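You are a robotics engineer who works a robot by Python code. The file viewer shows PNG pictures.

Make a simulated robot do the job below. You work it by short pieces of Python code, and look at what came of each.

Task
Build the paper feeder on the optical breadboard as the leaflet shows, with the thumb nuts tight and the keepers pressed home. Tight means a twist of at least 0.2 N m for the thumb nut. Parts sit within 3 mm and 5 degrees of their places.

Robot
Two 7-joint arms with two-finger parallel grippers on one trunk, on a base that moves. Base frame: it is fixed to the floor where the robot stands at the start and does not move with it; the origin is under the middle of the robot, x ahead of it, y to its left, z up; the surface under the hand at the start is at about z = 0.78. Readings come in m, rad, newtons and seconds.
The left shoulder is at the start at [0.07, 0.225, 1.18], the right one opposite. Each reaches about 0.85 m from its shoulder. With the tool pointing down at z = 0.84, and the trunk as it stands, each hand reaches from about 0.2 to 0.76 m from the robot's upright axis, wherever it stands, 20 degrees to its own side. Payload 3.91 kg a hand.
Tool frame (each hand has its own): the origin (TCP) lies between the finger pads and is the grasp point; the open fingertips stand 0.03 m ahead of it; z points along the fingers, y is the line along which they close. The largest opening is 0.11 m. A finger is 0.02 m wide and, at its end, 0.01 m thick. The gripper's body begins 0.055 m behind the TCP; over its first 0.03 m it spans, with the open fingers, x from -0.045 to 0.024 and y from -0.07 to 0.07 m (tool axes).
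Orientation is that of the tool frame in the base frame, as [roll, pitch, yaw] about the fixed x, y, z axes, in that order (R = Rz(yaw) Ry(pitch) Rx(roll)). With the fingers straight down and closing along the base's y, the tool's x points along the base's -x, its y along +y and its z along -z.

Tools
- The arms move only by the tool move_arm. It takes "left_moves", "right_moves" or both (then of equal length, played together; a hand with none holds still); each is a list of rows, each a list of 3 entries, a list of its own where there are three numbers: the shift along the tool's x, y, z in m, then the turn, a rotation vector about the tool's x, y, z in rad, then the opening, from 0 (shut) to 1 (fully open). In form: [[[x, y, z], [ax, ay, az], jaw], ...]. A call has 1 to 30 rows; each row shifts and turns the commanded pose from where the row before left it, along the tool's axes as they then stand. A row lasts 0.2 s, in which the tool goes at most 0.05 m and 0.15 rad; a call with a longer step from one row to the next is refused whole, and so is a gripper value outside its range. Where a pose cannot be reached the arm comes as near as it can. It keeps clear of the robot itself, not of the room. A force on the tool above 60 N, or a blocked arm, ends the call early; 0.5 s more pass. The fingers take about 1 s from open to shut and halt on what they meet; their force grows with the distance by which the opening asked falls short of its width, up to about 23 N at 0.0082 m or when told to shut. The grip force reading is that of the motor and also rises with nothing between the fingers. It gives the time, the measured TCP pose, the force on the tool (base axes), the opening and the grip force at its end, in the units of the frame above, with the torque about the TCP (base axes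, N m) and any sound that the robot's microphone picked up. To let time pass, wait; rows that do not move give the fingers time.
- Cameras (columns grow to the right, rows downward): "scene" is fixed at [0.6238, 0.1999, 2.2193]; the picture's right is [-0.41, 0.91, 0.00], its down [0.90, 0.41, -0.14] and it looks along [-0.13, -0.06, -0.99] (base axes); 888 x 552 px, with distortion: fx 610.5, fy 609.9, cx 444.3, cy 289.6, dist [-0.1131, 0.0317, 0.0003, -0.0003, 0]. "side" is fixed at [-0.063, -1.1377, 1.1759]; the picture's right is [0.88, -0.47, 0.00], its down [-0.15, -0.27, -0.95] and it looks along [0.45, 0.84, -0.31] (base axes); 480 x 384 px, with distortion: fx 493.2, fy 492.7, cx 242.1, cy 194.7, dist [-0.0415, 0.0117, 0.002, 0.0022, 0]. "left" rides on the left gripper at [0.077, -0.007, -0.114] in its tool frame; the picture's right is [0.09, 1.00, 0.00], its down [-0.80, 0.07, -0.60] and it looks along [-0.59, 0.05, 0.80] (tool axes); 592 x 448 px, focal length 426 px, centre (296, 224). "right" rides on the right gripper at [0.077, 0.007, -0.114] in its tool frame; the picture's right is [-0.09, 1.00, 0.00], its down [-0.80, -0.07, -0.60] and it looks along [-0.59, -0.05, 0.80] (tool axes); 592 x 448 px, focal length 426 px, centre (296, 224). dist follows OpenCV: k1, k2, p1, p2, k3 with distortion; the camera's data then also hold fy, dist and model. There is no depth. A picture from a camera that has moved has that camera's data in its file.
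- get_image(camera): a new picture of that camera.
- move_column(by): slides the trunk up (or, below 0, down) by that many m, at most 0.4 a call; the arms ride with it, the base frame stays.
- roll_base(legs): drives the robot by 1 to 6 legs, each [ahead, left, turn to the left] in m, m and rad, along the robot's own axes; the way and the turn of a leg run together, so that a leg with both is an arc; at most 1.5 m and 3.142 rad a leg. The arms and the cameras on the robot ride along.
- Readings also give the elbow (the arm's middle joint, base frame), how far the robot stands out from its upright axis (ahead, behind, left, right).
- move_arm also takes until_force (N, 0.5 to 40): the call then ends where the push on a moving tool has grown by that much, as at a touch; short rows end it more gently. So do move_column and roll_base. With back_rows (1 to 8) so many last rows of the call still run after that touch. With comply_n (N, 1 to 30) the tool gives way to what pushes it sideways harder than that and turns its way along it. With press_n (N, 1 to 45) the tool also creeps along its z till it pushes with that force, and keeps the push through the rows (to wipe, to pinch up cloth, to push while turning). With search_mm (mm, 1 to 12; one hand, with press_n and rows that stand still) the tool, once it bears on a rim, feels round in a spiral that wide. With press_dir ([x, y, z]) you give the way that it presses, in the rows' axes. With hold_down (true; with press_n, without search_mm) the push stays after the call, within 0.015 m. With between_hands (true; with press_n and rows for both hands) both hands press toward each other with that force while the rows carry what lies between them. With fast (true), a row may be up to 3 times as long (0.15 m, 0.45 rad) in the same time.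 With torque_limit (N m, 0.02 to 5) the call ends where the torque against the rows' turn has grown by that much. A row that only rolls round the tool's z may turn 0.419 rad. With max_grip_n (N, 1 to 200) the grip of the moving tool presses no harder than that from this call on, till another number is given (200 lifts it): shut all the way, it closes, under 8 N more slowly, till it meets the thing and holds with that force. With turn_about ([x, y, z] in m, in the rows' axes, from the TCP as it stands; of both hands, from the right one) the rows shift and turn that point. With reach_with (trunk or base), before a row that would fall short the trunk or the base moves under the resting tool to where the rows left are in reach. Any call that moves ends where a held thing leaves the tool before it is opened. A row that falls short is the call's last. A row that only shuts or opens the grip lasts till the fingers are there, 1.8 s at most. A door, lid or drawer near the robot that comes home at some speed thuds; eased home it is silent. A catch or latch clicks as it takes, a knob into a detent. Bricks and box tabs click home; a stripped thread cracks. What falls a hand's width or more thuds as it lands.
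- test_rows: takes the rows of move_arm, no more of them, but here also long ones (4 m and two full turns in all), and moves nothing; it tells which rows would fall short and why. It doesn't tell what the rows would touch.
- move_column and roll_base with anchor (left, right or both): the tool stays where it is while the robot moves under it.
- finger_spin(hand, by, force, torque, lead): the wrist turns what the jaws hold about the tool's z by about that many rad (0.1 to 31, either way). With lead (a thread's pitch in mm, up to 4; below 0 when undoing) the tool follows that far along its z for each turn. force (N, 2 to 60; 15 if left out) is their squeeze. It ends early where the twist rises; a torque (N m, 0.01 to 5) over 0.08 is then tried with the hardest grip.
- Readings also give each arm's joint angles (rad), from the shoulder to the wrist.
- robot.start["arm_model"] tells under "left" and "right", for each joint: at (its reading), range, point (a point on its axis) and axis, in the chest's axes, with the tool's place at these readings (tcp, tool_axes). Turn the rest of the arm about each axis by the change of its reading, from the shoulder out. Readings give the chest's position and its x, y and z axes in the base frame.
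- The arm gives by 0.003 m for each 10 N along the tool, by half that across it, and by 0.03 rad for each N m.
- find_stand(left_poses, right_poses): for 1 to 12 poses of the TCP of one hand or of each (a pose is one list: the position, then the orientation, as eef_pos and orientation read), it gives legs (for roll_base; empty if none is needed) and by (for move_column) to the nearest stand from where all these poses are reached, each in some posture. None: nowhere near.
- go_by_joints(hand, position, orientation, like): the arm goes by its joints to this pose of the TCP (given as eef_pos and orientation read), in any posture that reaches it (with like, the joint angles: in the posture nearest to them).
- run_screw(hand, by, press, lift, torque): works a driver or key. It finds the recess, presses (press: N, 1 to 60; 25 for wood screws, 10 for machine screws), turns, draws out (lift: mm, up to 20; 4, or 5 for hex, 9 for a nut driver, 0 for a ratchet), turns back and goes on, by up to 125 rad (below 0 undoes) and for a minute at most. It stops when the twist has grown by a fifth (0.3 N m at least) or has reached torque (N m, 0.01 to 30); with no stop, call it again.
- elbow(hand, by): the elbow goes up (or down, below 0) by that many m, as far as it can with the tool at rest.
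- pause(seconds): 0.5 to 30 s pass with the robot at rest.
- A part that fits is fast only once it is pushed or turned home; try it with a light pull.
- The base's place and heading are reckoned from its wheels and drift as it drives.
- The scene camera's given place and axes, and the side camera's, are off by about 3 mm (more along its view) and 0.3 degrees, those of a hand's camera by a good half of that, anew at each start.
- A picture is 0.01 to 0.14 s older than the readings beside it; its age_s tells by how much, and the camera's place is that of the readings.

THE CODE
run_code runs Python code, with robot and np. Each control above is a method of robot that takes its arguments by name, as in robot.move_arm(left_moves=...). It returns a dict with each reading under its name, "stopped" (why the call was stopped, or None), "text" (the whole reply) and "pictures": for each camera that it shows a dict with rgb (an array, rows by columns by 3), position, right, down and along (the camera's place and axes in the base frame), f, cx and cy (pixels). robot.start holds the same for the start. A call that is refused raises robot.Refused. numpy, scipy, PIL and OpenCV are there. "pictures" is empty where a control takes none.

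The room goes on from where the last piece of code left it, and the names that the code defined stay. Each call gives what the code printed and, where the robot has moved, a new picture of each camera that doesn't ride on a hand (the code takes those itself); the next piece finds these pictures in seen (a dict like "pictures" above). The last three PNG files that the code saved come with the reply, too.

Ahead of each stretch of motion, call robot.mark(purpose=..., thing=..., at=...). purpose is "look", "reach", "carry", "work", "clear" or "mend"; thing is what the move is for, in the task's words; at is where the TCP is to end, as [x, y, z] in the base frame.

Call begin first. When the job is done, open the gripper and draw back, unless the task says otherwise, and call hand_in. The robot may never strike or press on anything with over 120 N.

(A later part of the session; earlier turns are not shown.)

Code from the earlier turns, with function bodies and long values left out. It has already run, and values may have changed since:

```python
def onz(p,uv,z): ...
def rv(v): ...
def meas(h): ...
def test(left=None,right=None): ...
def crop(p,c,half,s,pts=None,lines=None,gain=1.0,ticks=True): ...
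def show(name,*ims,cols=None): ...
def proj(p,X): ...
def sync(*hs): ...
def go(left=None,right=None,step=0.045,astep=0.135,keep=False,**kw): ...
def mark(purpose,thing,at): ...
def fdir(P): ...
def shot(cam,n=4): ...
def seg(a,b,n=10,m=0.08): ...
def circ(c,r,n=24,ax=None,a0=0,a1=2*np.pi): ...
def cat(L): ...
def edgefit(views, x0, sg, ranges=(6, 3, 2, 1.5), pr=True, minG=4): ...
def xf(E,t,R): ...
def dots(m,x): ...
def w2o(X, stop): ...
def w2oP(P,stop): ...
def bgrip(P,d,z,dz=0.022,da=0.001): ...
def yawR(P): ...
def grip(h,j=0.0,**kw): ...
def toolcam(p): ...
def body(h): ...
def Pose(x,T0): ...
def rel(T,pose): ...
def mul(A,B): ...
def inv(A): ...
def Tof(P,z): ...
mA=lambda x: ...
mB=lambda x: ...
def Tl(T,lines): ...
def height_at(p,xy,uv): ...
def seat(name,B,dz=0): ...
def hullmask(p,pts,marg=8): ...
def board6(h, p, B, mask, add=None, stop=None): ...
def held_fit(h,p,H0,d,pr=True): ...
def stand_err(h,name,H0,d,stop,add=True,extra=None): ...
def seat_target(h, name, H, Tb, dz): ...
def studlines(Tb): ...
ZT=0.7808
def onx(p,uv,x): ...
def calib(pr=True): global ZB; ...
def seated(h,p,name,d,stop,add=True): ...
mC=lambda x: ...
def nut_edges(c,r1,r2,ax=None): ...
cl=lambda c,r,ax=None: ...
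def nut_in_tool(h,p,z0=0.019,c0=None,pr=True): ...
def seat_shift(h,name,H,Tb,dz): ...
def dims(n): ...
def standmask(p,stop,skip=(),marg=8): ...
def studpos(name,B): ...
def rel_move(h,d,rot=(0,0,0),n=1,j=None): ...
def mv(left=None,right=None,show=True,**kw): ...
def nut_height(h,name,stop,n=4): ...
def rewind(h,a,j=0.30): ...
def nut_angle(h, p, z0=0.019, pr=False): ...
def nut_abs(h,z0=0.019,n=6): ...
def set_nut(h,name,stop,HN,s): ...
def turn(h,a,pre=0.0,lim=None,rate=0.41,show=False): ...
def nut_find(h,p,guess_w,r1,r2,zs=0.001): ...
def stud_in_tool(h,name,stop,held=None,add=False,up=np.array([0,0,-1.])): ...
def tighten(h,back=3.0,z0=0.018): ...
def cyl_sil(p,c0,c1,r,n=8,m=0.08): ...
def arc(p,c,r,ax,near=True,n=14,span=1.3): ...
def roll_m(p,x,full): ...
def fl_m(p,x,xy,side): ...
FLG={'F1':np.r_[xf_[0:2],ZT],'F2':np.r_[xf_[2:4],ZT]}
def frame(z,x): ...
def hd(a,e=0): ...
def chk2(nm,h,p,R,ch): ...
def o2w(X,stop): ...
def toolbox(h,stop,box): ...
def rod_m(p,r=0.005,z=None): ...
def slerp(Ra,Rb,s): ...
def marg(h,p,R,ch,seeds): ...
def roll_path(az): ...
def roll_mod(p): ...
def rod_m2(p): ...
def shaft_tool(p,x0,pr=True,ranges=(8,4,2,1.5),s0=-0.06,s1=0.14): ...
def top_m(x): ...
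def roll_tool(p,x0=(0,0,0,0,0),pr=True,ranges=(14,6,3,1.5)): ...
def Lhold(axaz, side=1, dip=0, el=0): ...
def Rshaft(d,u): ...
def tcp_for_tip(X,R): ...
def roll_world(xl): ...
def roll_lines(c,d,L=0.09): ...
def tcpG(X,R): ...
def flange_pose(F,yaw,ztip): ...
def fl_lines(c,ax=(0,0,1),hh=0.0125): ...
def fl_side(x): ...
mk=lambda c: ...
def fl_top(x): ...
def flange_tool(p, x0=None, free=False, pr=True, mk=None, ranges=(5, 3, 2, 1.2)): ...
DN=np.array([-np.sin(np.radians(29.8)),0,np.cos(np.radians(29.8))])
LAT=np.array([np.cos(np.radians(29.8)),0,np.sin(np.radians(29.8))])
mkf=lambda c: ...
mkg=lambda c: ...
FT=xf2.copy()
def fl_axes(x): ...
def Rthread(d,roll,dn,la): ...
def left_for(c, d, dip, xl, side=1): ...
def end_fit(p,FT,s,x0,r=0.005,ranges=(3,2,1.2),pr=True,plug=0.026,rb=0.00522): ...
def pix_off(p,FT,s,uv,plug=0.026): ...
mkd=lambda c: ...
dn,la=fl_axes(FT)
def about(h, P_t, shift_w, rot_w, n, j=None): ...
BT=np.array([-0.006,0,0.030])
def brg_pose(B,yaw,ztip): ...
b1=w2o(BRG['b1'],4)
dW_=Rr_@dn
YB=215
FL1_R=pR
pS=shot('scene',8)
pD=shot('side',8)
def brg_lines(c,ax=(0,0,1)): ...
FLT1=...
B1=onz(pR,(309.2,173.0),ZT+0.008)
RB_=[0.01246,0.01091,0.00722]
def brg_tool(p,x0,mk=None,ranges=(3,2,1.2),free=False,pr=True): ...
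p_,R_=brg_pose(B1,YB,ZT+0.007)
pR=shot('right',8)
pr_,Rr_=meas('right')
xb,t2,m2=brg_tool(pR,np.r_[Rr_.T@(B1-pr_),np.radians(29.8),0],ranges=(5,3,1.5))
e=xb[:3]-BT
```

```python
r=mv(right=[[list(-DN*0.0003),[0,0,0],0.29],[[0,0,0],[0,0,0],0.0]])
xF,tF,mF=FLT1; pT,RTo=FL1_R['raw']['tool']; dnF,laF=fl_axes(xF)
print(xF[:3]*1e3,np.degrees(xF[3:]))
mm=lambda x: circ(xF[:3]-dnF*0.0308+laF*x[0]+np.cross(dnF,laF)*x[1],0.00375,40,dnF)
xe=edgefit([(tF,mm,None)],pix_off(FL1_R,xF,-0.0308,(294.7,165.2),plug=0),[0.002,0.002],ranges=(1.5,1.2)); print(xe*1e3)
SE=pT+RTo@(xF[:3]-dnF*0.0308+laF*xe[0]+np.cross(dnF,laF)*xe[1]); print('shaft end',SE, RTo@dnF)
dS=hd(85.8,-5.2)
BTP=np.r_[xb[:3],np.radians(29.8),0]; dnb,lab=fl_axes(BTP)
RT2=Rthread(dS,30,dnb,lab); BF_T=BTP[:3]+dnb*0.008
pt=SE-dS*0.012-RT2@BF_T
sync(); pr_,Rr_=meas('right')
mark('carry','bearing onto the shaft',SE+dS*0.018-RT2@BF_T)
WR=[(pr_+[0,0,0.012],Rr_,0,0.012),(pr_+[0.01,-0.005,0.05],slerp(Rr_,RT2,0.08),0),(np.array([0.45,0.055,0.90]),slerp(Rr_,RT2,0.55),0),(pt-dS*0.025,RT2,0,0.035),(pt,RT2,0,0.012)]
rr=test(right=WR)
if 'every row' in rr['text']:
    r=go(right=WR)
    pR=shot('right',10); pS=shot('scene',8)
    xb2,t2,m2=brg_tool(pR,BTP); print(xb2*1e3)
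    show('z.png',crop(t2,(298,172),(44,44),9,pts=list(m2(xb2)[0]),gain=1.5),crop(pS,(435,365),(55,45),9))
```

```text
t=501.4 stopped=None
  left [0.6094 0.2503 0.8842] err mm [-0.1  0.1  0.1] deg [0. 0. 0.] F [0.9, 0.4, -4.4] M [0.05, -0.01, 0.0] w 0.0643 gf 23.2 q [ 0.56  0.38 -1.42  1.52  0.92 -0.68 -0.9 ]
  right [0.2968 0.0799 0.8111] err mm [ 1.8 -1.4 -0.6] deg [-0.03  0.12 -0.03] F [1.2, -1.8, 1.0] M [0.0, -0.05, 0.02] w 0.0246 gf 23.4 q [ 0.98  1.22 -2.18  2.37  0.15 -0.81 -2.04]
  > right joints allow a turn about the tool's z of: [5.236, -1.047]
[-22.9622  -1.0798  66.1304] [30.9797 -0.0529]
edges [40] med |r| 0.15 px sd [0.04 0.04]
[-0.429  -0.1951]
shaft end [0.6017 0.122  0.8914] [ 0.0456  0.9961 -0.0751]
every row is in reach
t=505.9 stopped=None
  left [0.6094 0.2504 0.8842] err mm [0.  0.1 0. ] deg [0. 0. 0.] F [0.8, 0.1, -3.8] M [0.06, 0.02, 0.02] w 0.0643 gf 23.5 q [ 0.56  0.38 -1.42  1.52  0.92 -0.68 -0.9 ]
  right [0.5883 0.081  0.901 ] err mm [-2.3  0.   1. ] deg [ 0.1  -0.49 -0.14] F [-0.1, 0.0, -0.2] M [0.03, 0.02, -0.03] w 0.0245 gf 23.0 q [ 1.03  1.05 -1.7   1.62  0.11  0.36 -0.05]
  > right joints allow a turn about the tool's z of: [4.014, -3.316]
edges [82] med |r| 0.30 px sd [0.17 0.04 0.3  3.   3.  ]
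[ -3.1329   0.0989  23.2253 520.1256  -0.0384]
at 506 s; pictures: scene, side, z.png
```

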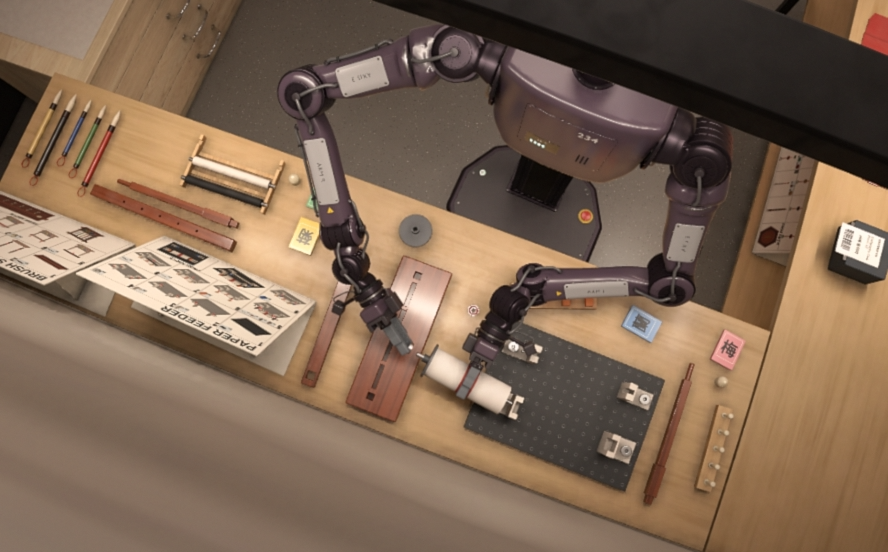

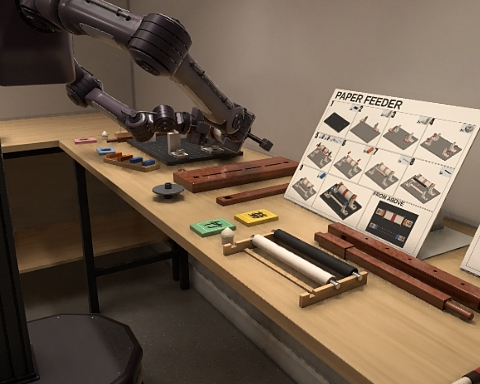

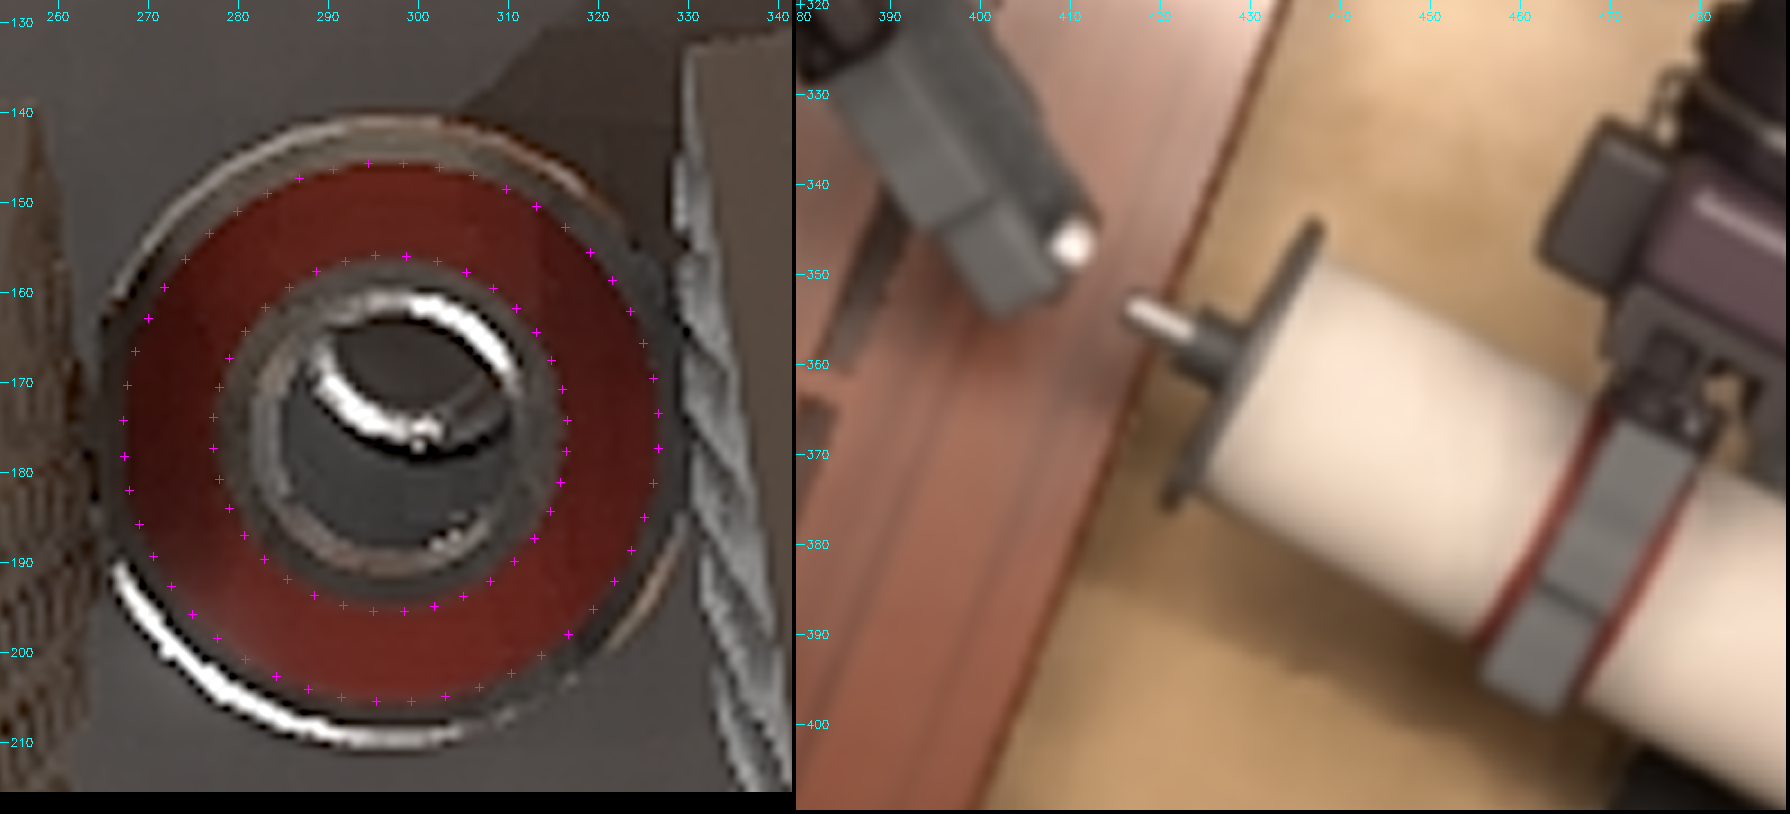

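```python
BTP=xb2.copy(); dnb,lab=fl_axes(BTP); yb=np.cross(dnb,lab)
x0=pix_off(pR,BTP,0.013,(300,165),plug=0.008)
xe,t2,m2,poly=end_fit(pR,BTP,0.013,x0,r=0.00375,ranges=(2,1.2),plug=0.008,rb=0.005); print(x0*1e3,xe*1e3)
im1=crop(t2,(298,172),(22,22),18,pts=list(m2(xe)[0]),gain=1.6)
r=mv(right=rel_move('right',dnb*0.008+lab*xe[0]+yb*xe[1],n=3))
pR=shot('right',10); pS=shot('scene',8)
xe,t2,m2,poly=end_fit(pR,BTP,0.005,np.zeros(2),r=0.00375,ranges=(4,2,1.2),plug=0.008,rb=0.005); print(xe*1e3)
show('z.png',im1,crop(t2,(298,172),(22,22),18,pts=list(m2(xe)[0]),lines=[m2(np.zeros(2))[0]],gain=1.6),crop(pS,(435,365),(55,45),9),cols=2)
```

```text
edges [18] med |r| 0.16 px sd [0.06 0.07]
[4.3082 0.7475] [4.2935 0.5864]
t=506.7 stopped=None
  left [0.6095 0.2502 0.8841] err mm [ 0.1 -0.2 -0.1] deg [0. 0. 0.] F [-0.5, 0.3, -4.9] M [0.04, 0.01, 0.0] w 0.0643 gf 23.3 q [ 0.56  0.38 -1.42  1.52  0.92 -0.68 -0.9 ]
  right [0.5931 0.088  0.8986] err mm [ 0.8 -0.5  0.9] deg [0. 0. 0.] F [-0.8, -0.7, -0.3] M [0.02, 0.01, 0.0] w 0.0245 gf 22.5 q [ 1.03  1.02 -1.7   1.6   0.11  0.35 -0.05]
  > right joints allow a turn about the tool's z of: [4.014, -3.316]
edges [46] med |r| 0.10 px sd [0.03 0.03]
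[-0.1232  0.2516]
at 507 s; pictures: scene, side, z.png
```

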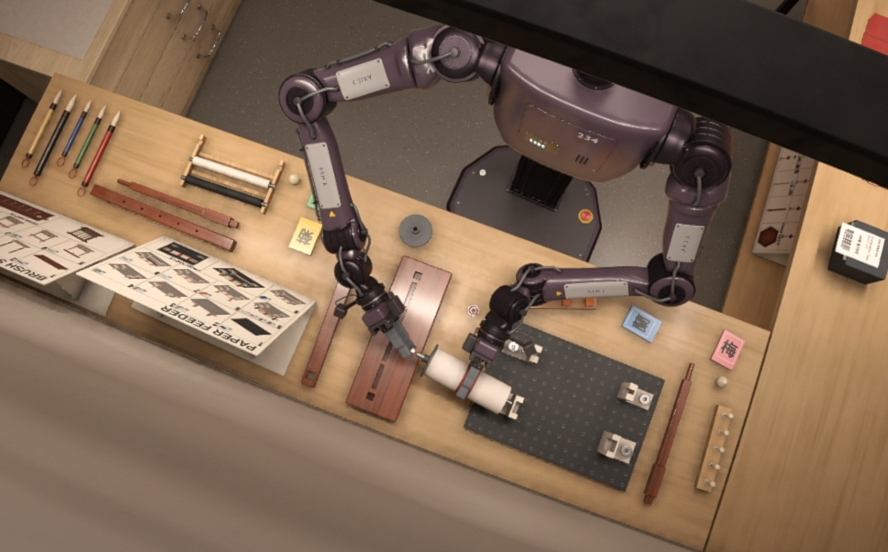

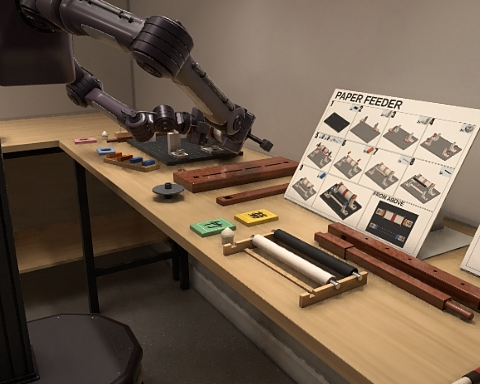

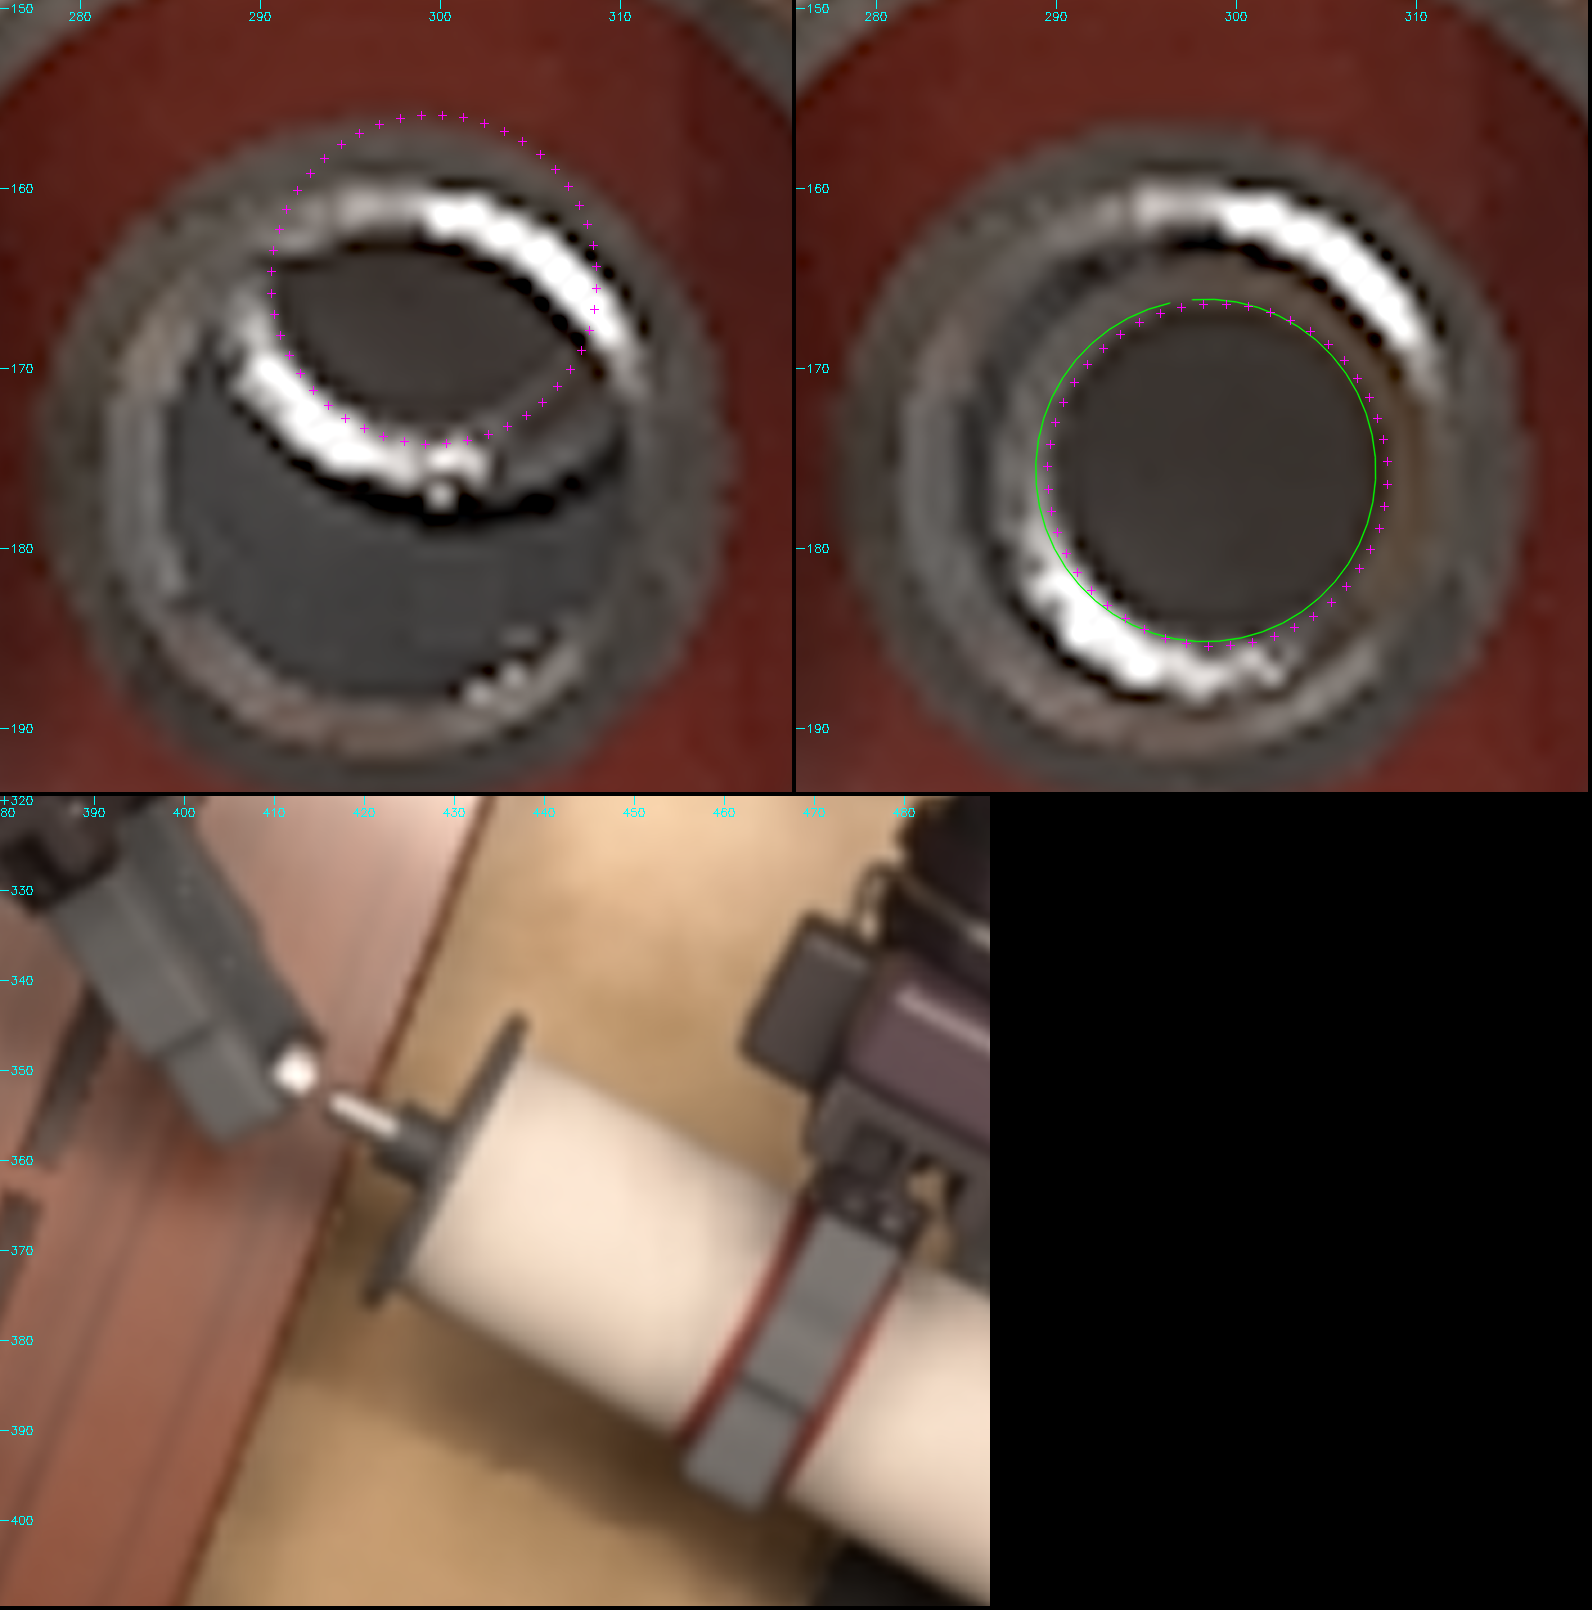

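```python
p0=meas('right')[0]
mark('work','bearing onto the shaft',p0+dS*0.022)
r=mv(right=rel_move('right',dnb*0.026,n=8),until_force=3.5)
print('went',(meas('right')[0]-p0)@dS)
pR=shot('right',10); pS=shot('scene',8)
xb3,t2,m2=brg_tool(pR,BTP); print(xb3*1e3)
show('z.png',crop(t2,(298,172),(44,44),9,gain=1.5),crop(pS,(465,380),(65,45),9))
```

```text
t=508.7 stopped=None
  left [0.6092 0.2502 0.8842] err mm [-0.3  0.   0.1] deg [ 0.11 -0.01  0.11] F [0.3, 2.5, -5.2] M [0.08, 0.05, -0.01] w 0.0643 gf 23.1 q [ 0.56  0.38 -1.42  1.52  0.92 -0.68 -0.9 ]
  right [0.5924 0.112  0.8968] err mm [-2.7 -1.8  0.5] deg [-0.04  0.03  0.02] F [0.1, -2.5, -0.3] M [0.04, 0.0, 0.04] w 0.0245 gf 22.4 q [ 1.02  0.98 -1.69  1.6   0.11  0.3  -0.05]
  > right joints allow a turn about the tool's z of: [4.189, -3.316]
went 0.023949121180984818
edges [83] med |r| 0.31 px sd [0.16 0.03 0.29 3.   3.  ]
[ -3.1966   0.0821  23.4028 520.1747  -0.0567]
at 509 s; pictures: scene, side, z.png
```

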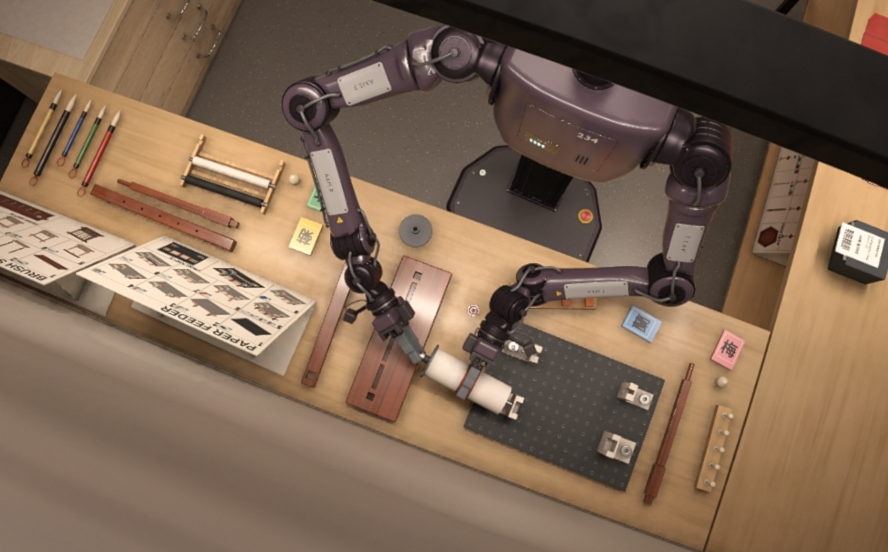

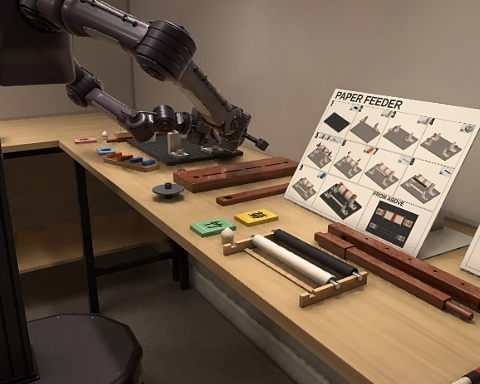

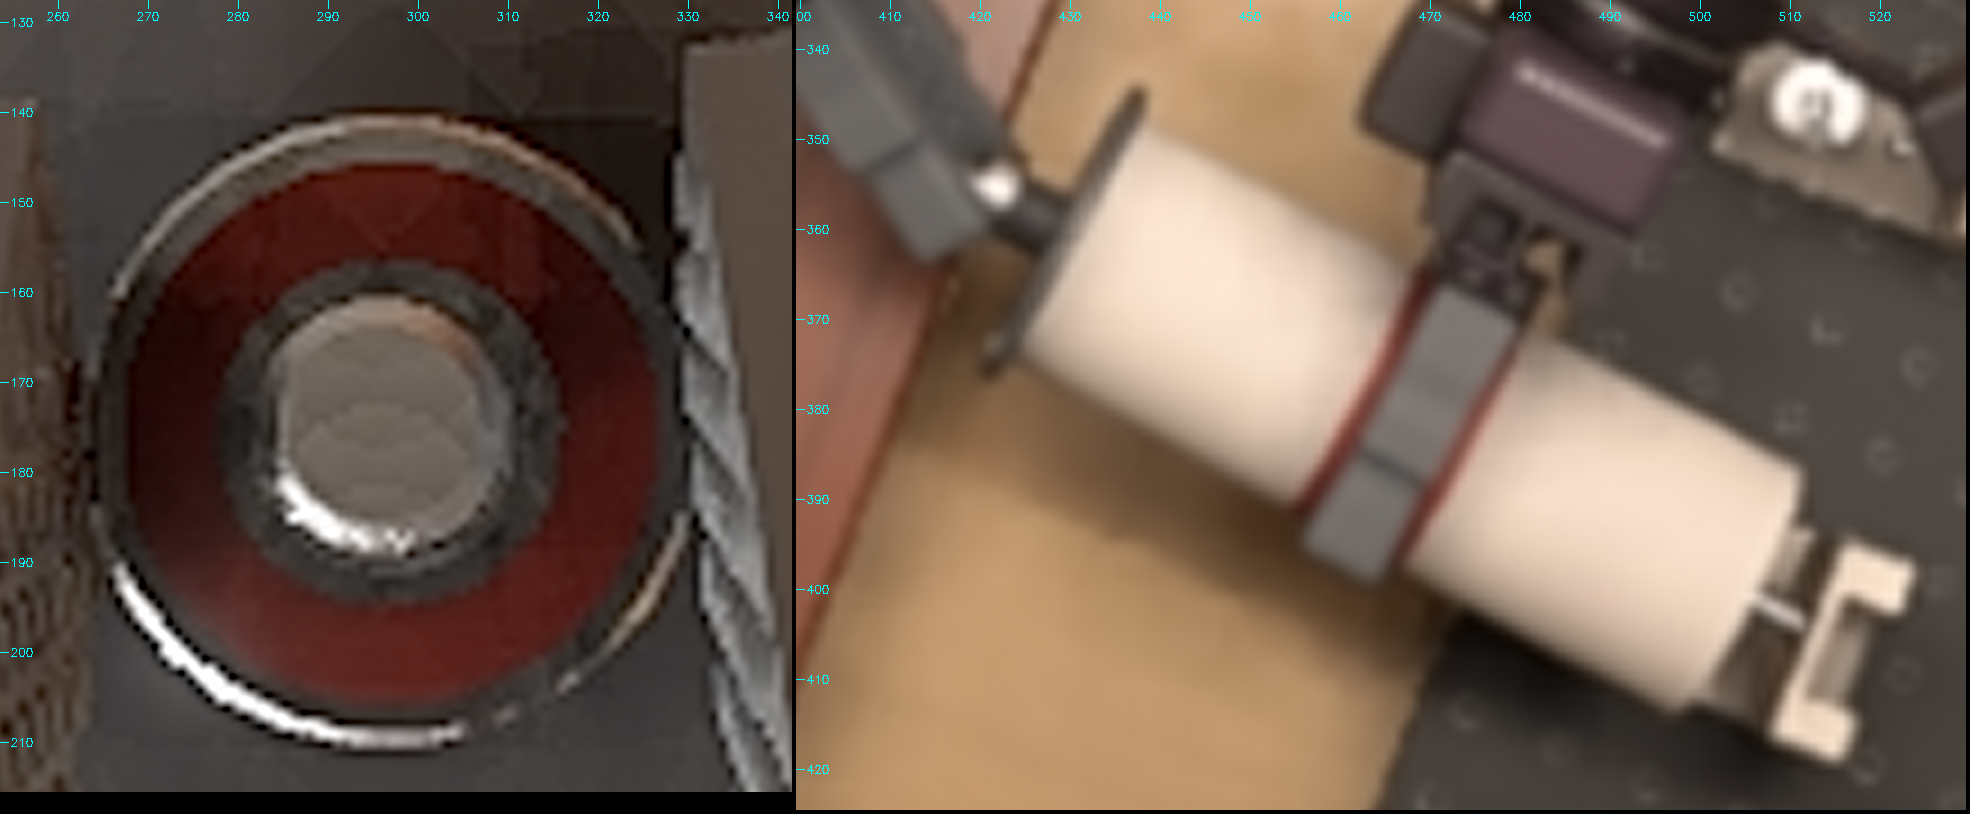

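```python
sync(); pr_,Rr_=meas('right'); dW_=Rr_@dnb
mark('clear','bearing',pr_-dW_*0.04)
r=go(right=[(pr_-dW_*0.0005,Rr_,0.36),(pr_-dW_*0.0005,Rr_,0.40),(pr_-dW_*0.0005,Rr_,0.40),(pr_-dW_*0.036,Rr_,0.40,0.018)])
pR=shot('right',8); pS=shot('scene',8); pL=shot('left',4)
xl,t,m=roll_tool(pL); print(xl*1e3); c,d=roll_world(xl); print(c,d)
show('z.png',crop(pR,(298,160),(100,90),4.2,gain=1.5),crop(pS,(465,380),(65,45),8.5))
def roll_pose(c,az,phi,el,xl):
    # roll's +x_t end points along hd(az,el); phi: lean of the tool from straight down towards hd(az-90)
    R=Lhold(az,1,90-phi,el); dt=np.array([1,xl[3],xl[4]]);dt/=np.linalg.norm(dt)
    R=R@rv(np.cross(dt,[1,0,0])); return c-R@xl[:3],R
F2=w2o(FLG['F2'],4)+[0.002,-0.001,0]
pF,RF=flange_pose(F2,210,ZT+0.030)
CS=np.array([0.57,0.215,0.94])
WL=[(*roll_pose(c-d*0.02+[0,0,0.008],86,73,-1.5,xl),0,0.008),(*roll_pose(CS+[0.02,0.005,-0.005],82,55,0,xl),0,0.012)]
for s in np.linspace(0,1,6)[1:]:
    WL.append((*roll_pose(CS+[0.02*abs(2*s-1),0.005,0],82-176*s,55-105*s,0,xl),0,0.012))
sync(); pr_,Rr_=meas('right')
WR=[(np.array([0.47,0.02,0.91]),slerp(Rr_,RF,0.5),0.35),(pF+[0,0,0.04],RF,0.35)]
test(left=WL,right=WR)
```

```text
t=510.6 stopped=None
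  left [0.6098 0.2495 0.8851] err mm [ 0.6 -0.7  0.9] deg [-0.11  0.01 -0.11] F [-0.7, 0.1, -4.2] M [0.07, -0.02, 0.01] w 0.0643 gf 23.1 q [ 0.56  0.38 -1.42  1.52  0.92 -0.68 -0.9 ]
  right [0.5921 0.0774 0.8999] err mm [ 2.4  1.2 -0.1] deg [0.15 0.02 0.01] F [0.7, 1.0, 0.3] M [0.0, 0.01, 0.01] w 0.0433 gf 0.2 q [ 1.02  1.04 -1.68  1.6   0.1   0.38 -0.05]
  > right joints allow a turn about the tool's z of: [4.014, -3.316]
edges [84] med |r| 0.12 px sd [0.06 0.04 0.11 1.06 2.7 ]
[ 0.0207  0.0774  0.8211  3.9474 12.0656]
[0.6106 0.2495 0.885 ] [ 0.0694  0.9965 -0.0473]
every row is in reach
at 511 s; pictures: scene, side, z.png
```

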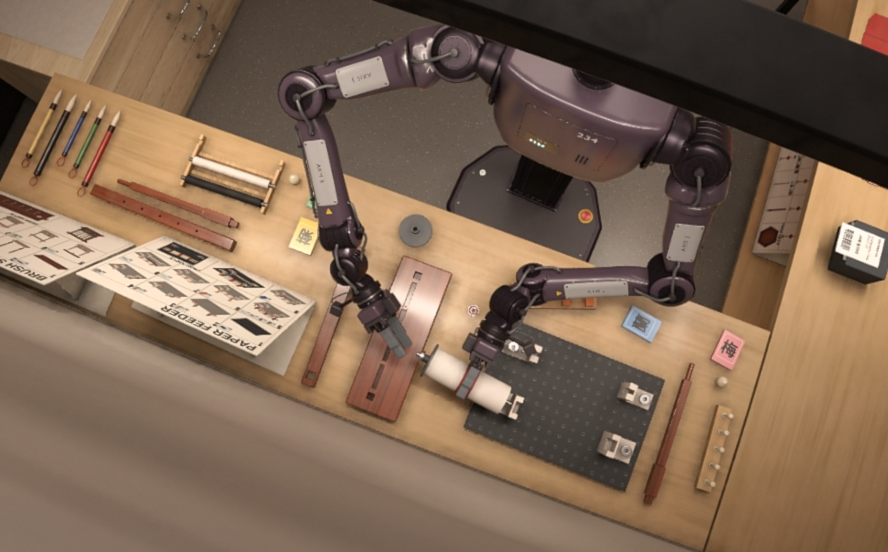

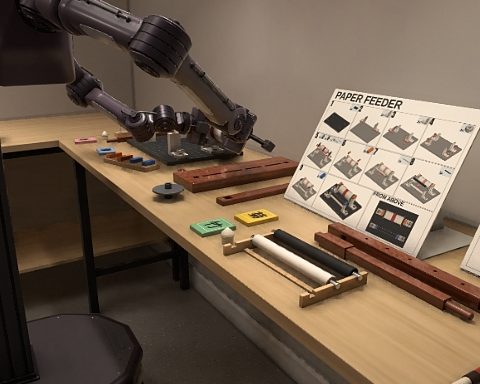

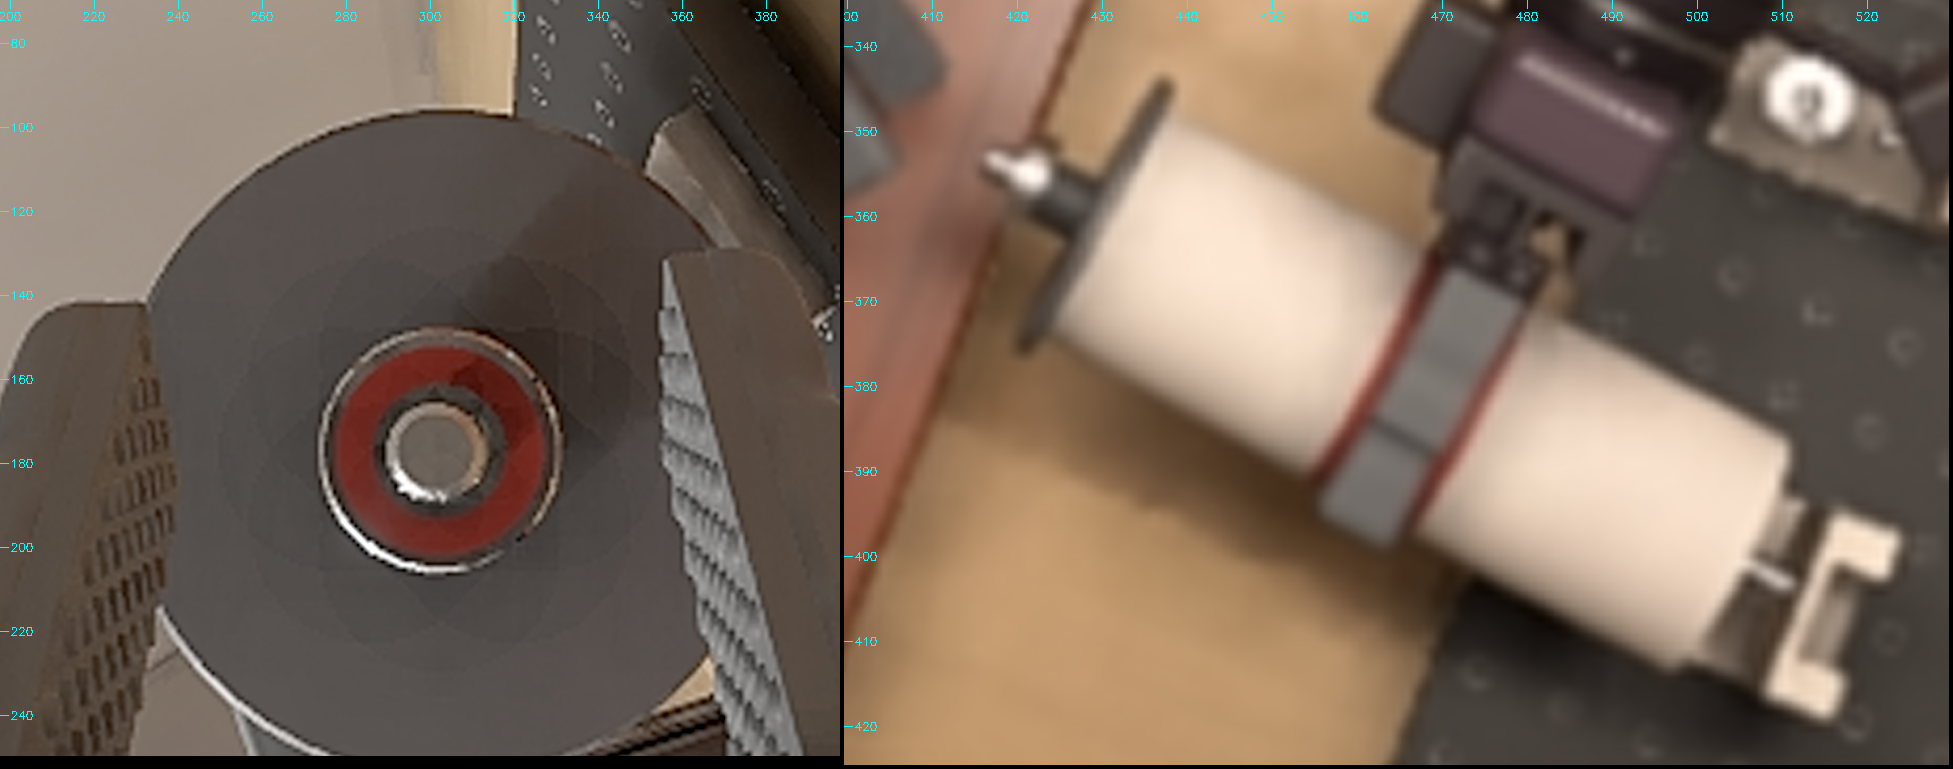

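```python
mark('reach','second flange; turn the paper roll round',pF)
r=go(left=WL[:3],right=WR,astep=0.11)
pR=shot('right',8); pS=shot('scene',8); pL=shot('left',4)
xl2,t,m=roll_tool(pL); print(xl2*1e3); c,d=roll_world(xl2); print(c,d)
show('z.png',crop(pR,(298,160),(100,90),4.2,lines=fl_lines(F2+[0,0,0.0265]),gain=1.3),crop(pS,proj(pS,o2w(c,4)),(70,65),7))
```

```text
t=515.5 stopped=None
  left [0.5799 0.2198 0.9401] err mm [-1.7 -0.5 -0.5] deg [-0.03 -0.22  0.18] F [0.6, 0.8, -3.9] M [0.04, -0.03, 0.0] w 0.0643 gf 23.0 q [ 0.84  0.4  -0.88  1.62 -1.2  -0.73 -0.14]
  right [ 0.3278 -0.0128  0.8802] err mm [-0.7 -1.3  0.6] deg [-0.22  0.54  0.07] F [-1.1, 0.4, 0.4] M [-0.01, -0.04, -0.05] w 0.0385 gf 0.1 q [ 1.15  1.72 -1.97  2.5  -0.35 -0.53 -1.83]
  > left joints allow a turn about the tool's z of: [3.84, -3.142]
  > right joints allow a turn about the tool's z of: [4.887, -1.047]
edges [84] med |r| 0.14 px sd [0.06 0.04 0.11 1.14 2.85]
[0.0109 0.0902 1.0113 2.9232 8.5069]
[0.5804 0.2194 0.9393] [0.6802 0.733  0.0046]
at 516 s; pictures: scene, side, z.png
```

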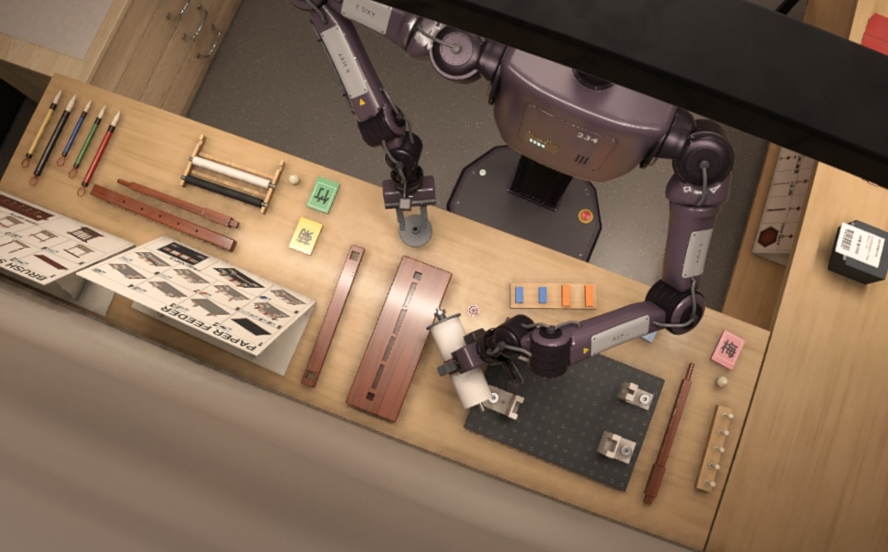

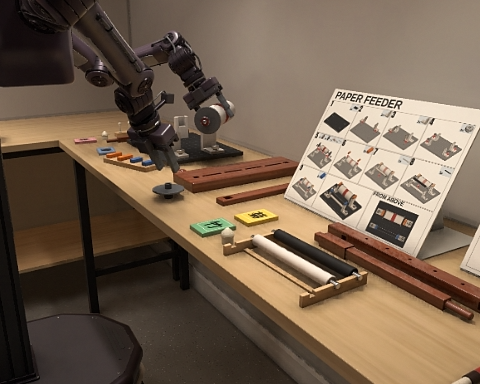

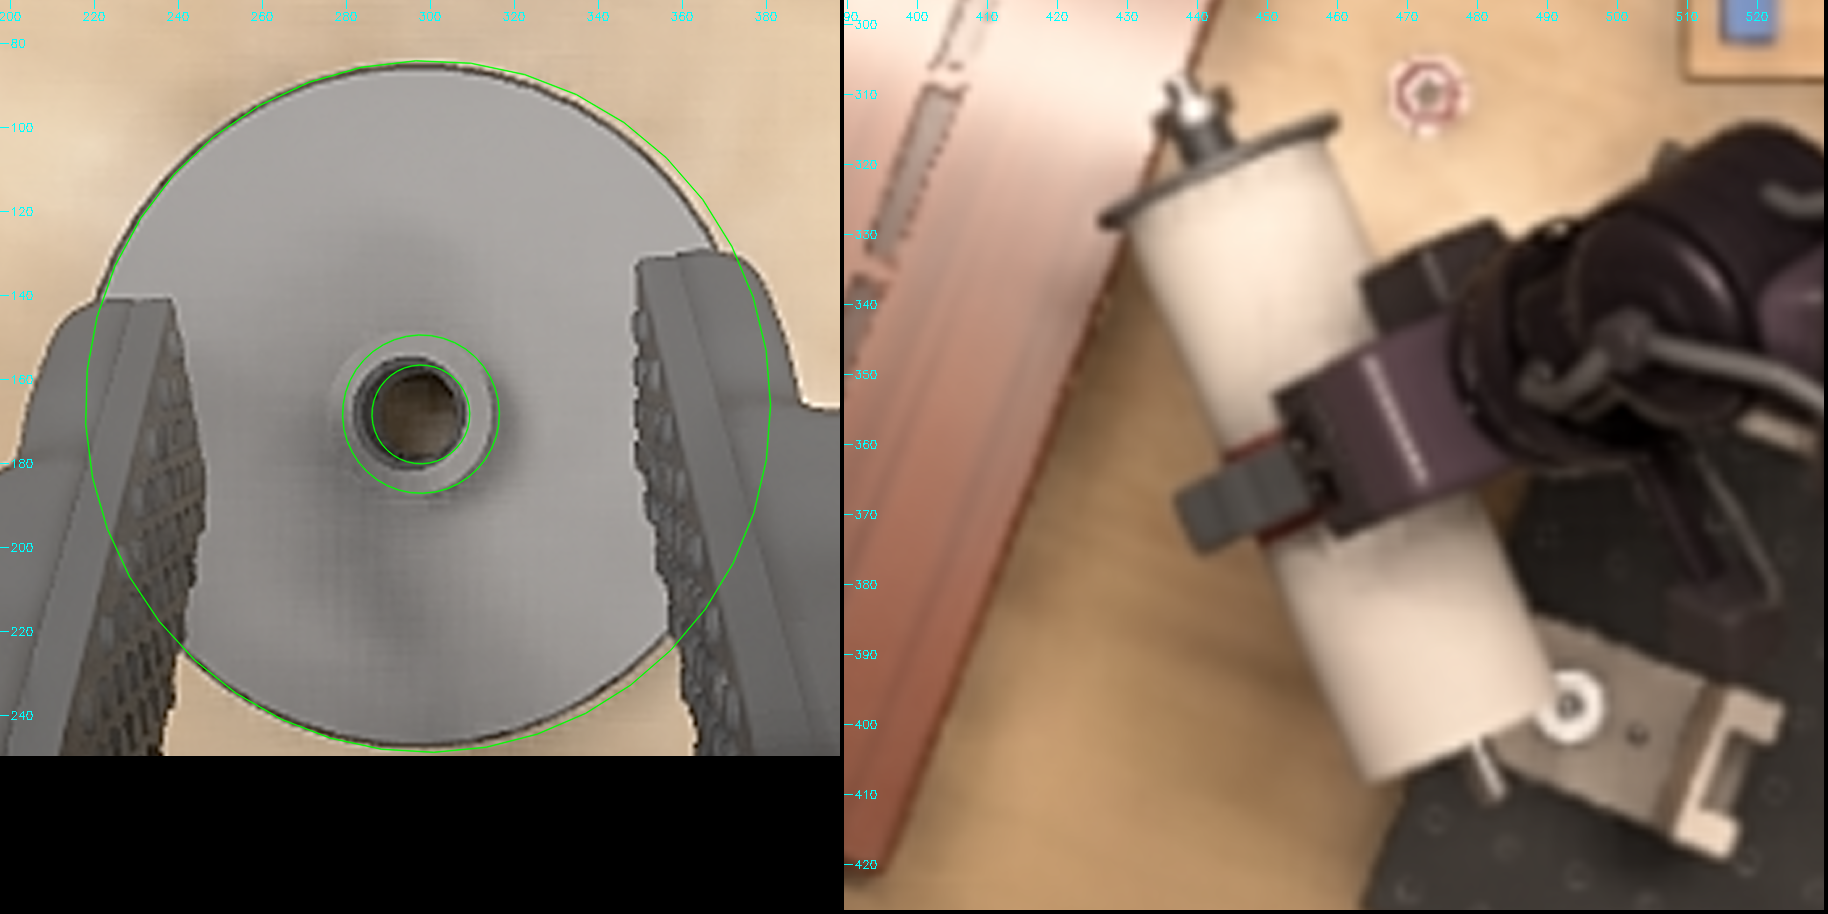

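```python
pr_,Rr_=meas('right')
mko=lambda c: body('right')(c) and (c[1]<126 or 250<c[0]<345)
xf2,t2,m2=flange_tool(pR,np.r_[Rr_.T@(F2+[0,0,0.0265]-pr_),np.radians(29.8),0],mk=mko,ranges=(4,2.5,1.2)); print(xf2[:3]*1e3,np.degrees(xf2[3:]))
Fc=pr_+Rr_@xf2[:3]; print(Fc)
HUB2=np.array([-0.0045,0,0.030])
e=xf2[:3]-(HUB2+DN*0.003); print(e@DN,e@LAT,e[1])
tg=pr_+Rr_@(e-DN*0.003)
r=go(left=WL[3:],right=[(tg+[0,0,0.015],Rr_,0.35,0.012),(tg,Rr_,0.33,0.005)],astep=0.11)
pR=shot('right',8); pS=shot('scene',8); pL=shot('left',4)
xl2,t,m=roll_tool(pL); print(xl2*1e3); c,d=roll_world(xl2); print(c,d)
xf2,t2,m2=flange_tool(pR,np.r_[HUB2+DN*0.006,np.radians(29.8),0],mk=mko,ranges=(8,4,2,1.2)); print(xf2[:3]*1e3,np.degrees(xf2[3:]))
e=xf2[:3]-(HUB2+DN*0.003); print(e@DN,e@LAT,e[1])
show('z.png',crop(t2,(300,165),(110,110),4,pts=list(m2(xf2)[0]),gain=1.3),crop(pS,proj(pS,o2w(c,4)),(70,65),7))
```

```text
edges [95] med |r| 0.07 px sd [0.07 0.03 0.13 1.87 2.  ]
[-25.2794  -2.1662  69.3162] [29.1391  0.2011]
[ 0.3369 -0.0049  0.8074]
0.04144405026949587 0.0015074780590010784 -0.002166218779484141
t=521.7 stopped=None
  left [0.5901 0.2232 0.941 ] err mm [0.7 3.1 0.4] deg [-0.12  0.07 -0.21] F [0.3, -0.5, -3.4] M [-0.05, 0.02, 0.0] w 0.0643 gf 23.0 q [ 1.86  0.08 -2.27  1.74 -0.81 -0.69 -1.61]
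  right [ 0.3274 -0.0068  0.8407] err mm [-0.3  3.5 -1. ] deg [ 0.2  -0.35 -0.  ] F [0.2, -0.3, 0.0] M [0.01, 0.0, 0.0] w 0.0365 gf 0.1 q [ 1.08  1.6  -2.05  2.41 -0.16 -0.56 -1.92]
  > left joints allow a turn about the tool's z of: [1.571, -6.283]
  > right joints allow a turn about the tool's z of: [4.887, -1.047]
edges [77] med |r| 0.13 px sd [0.07 0.04 0.1  1.16 3.1 ]
[-0.0318  0.0254  0.9093  3.9053 12.5771]
[0.5908 0.2232 0.9404] [-0.073  -0.9973  0.0019]
edges [89] med |r| 0.08 px sd [0.06 0.02 0.12 1.42 1.44]
[-9.4145  1.8857 35.8382] [29.4212  0.1574]
0.0045086048897794205 -0.0013632180357211823 0.0018856690060939628
at 522 s; pictures: scene, side, z.png
```

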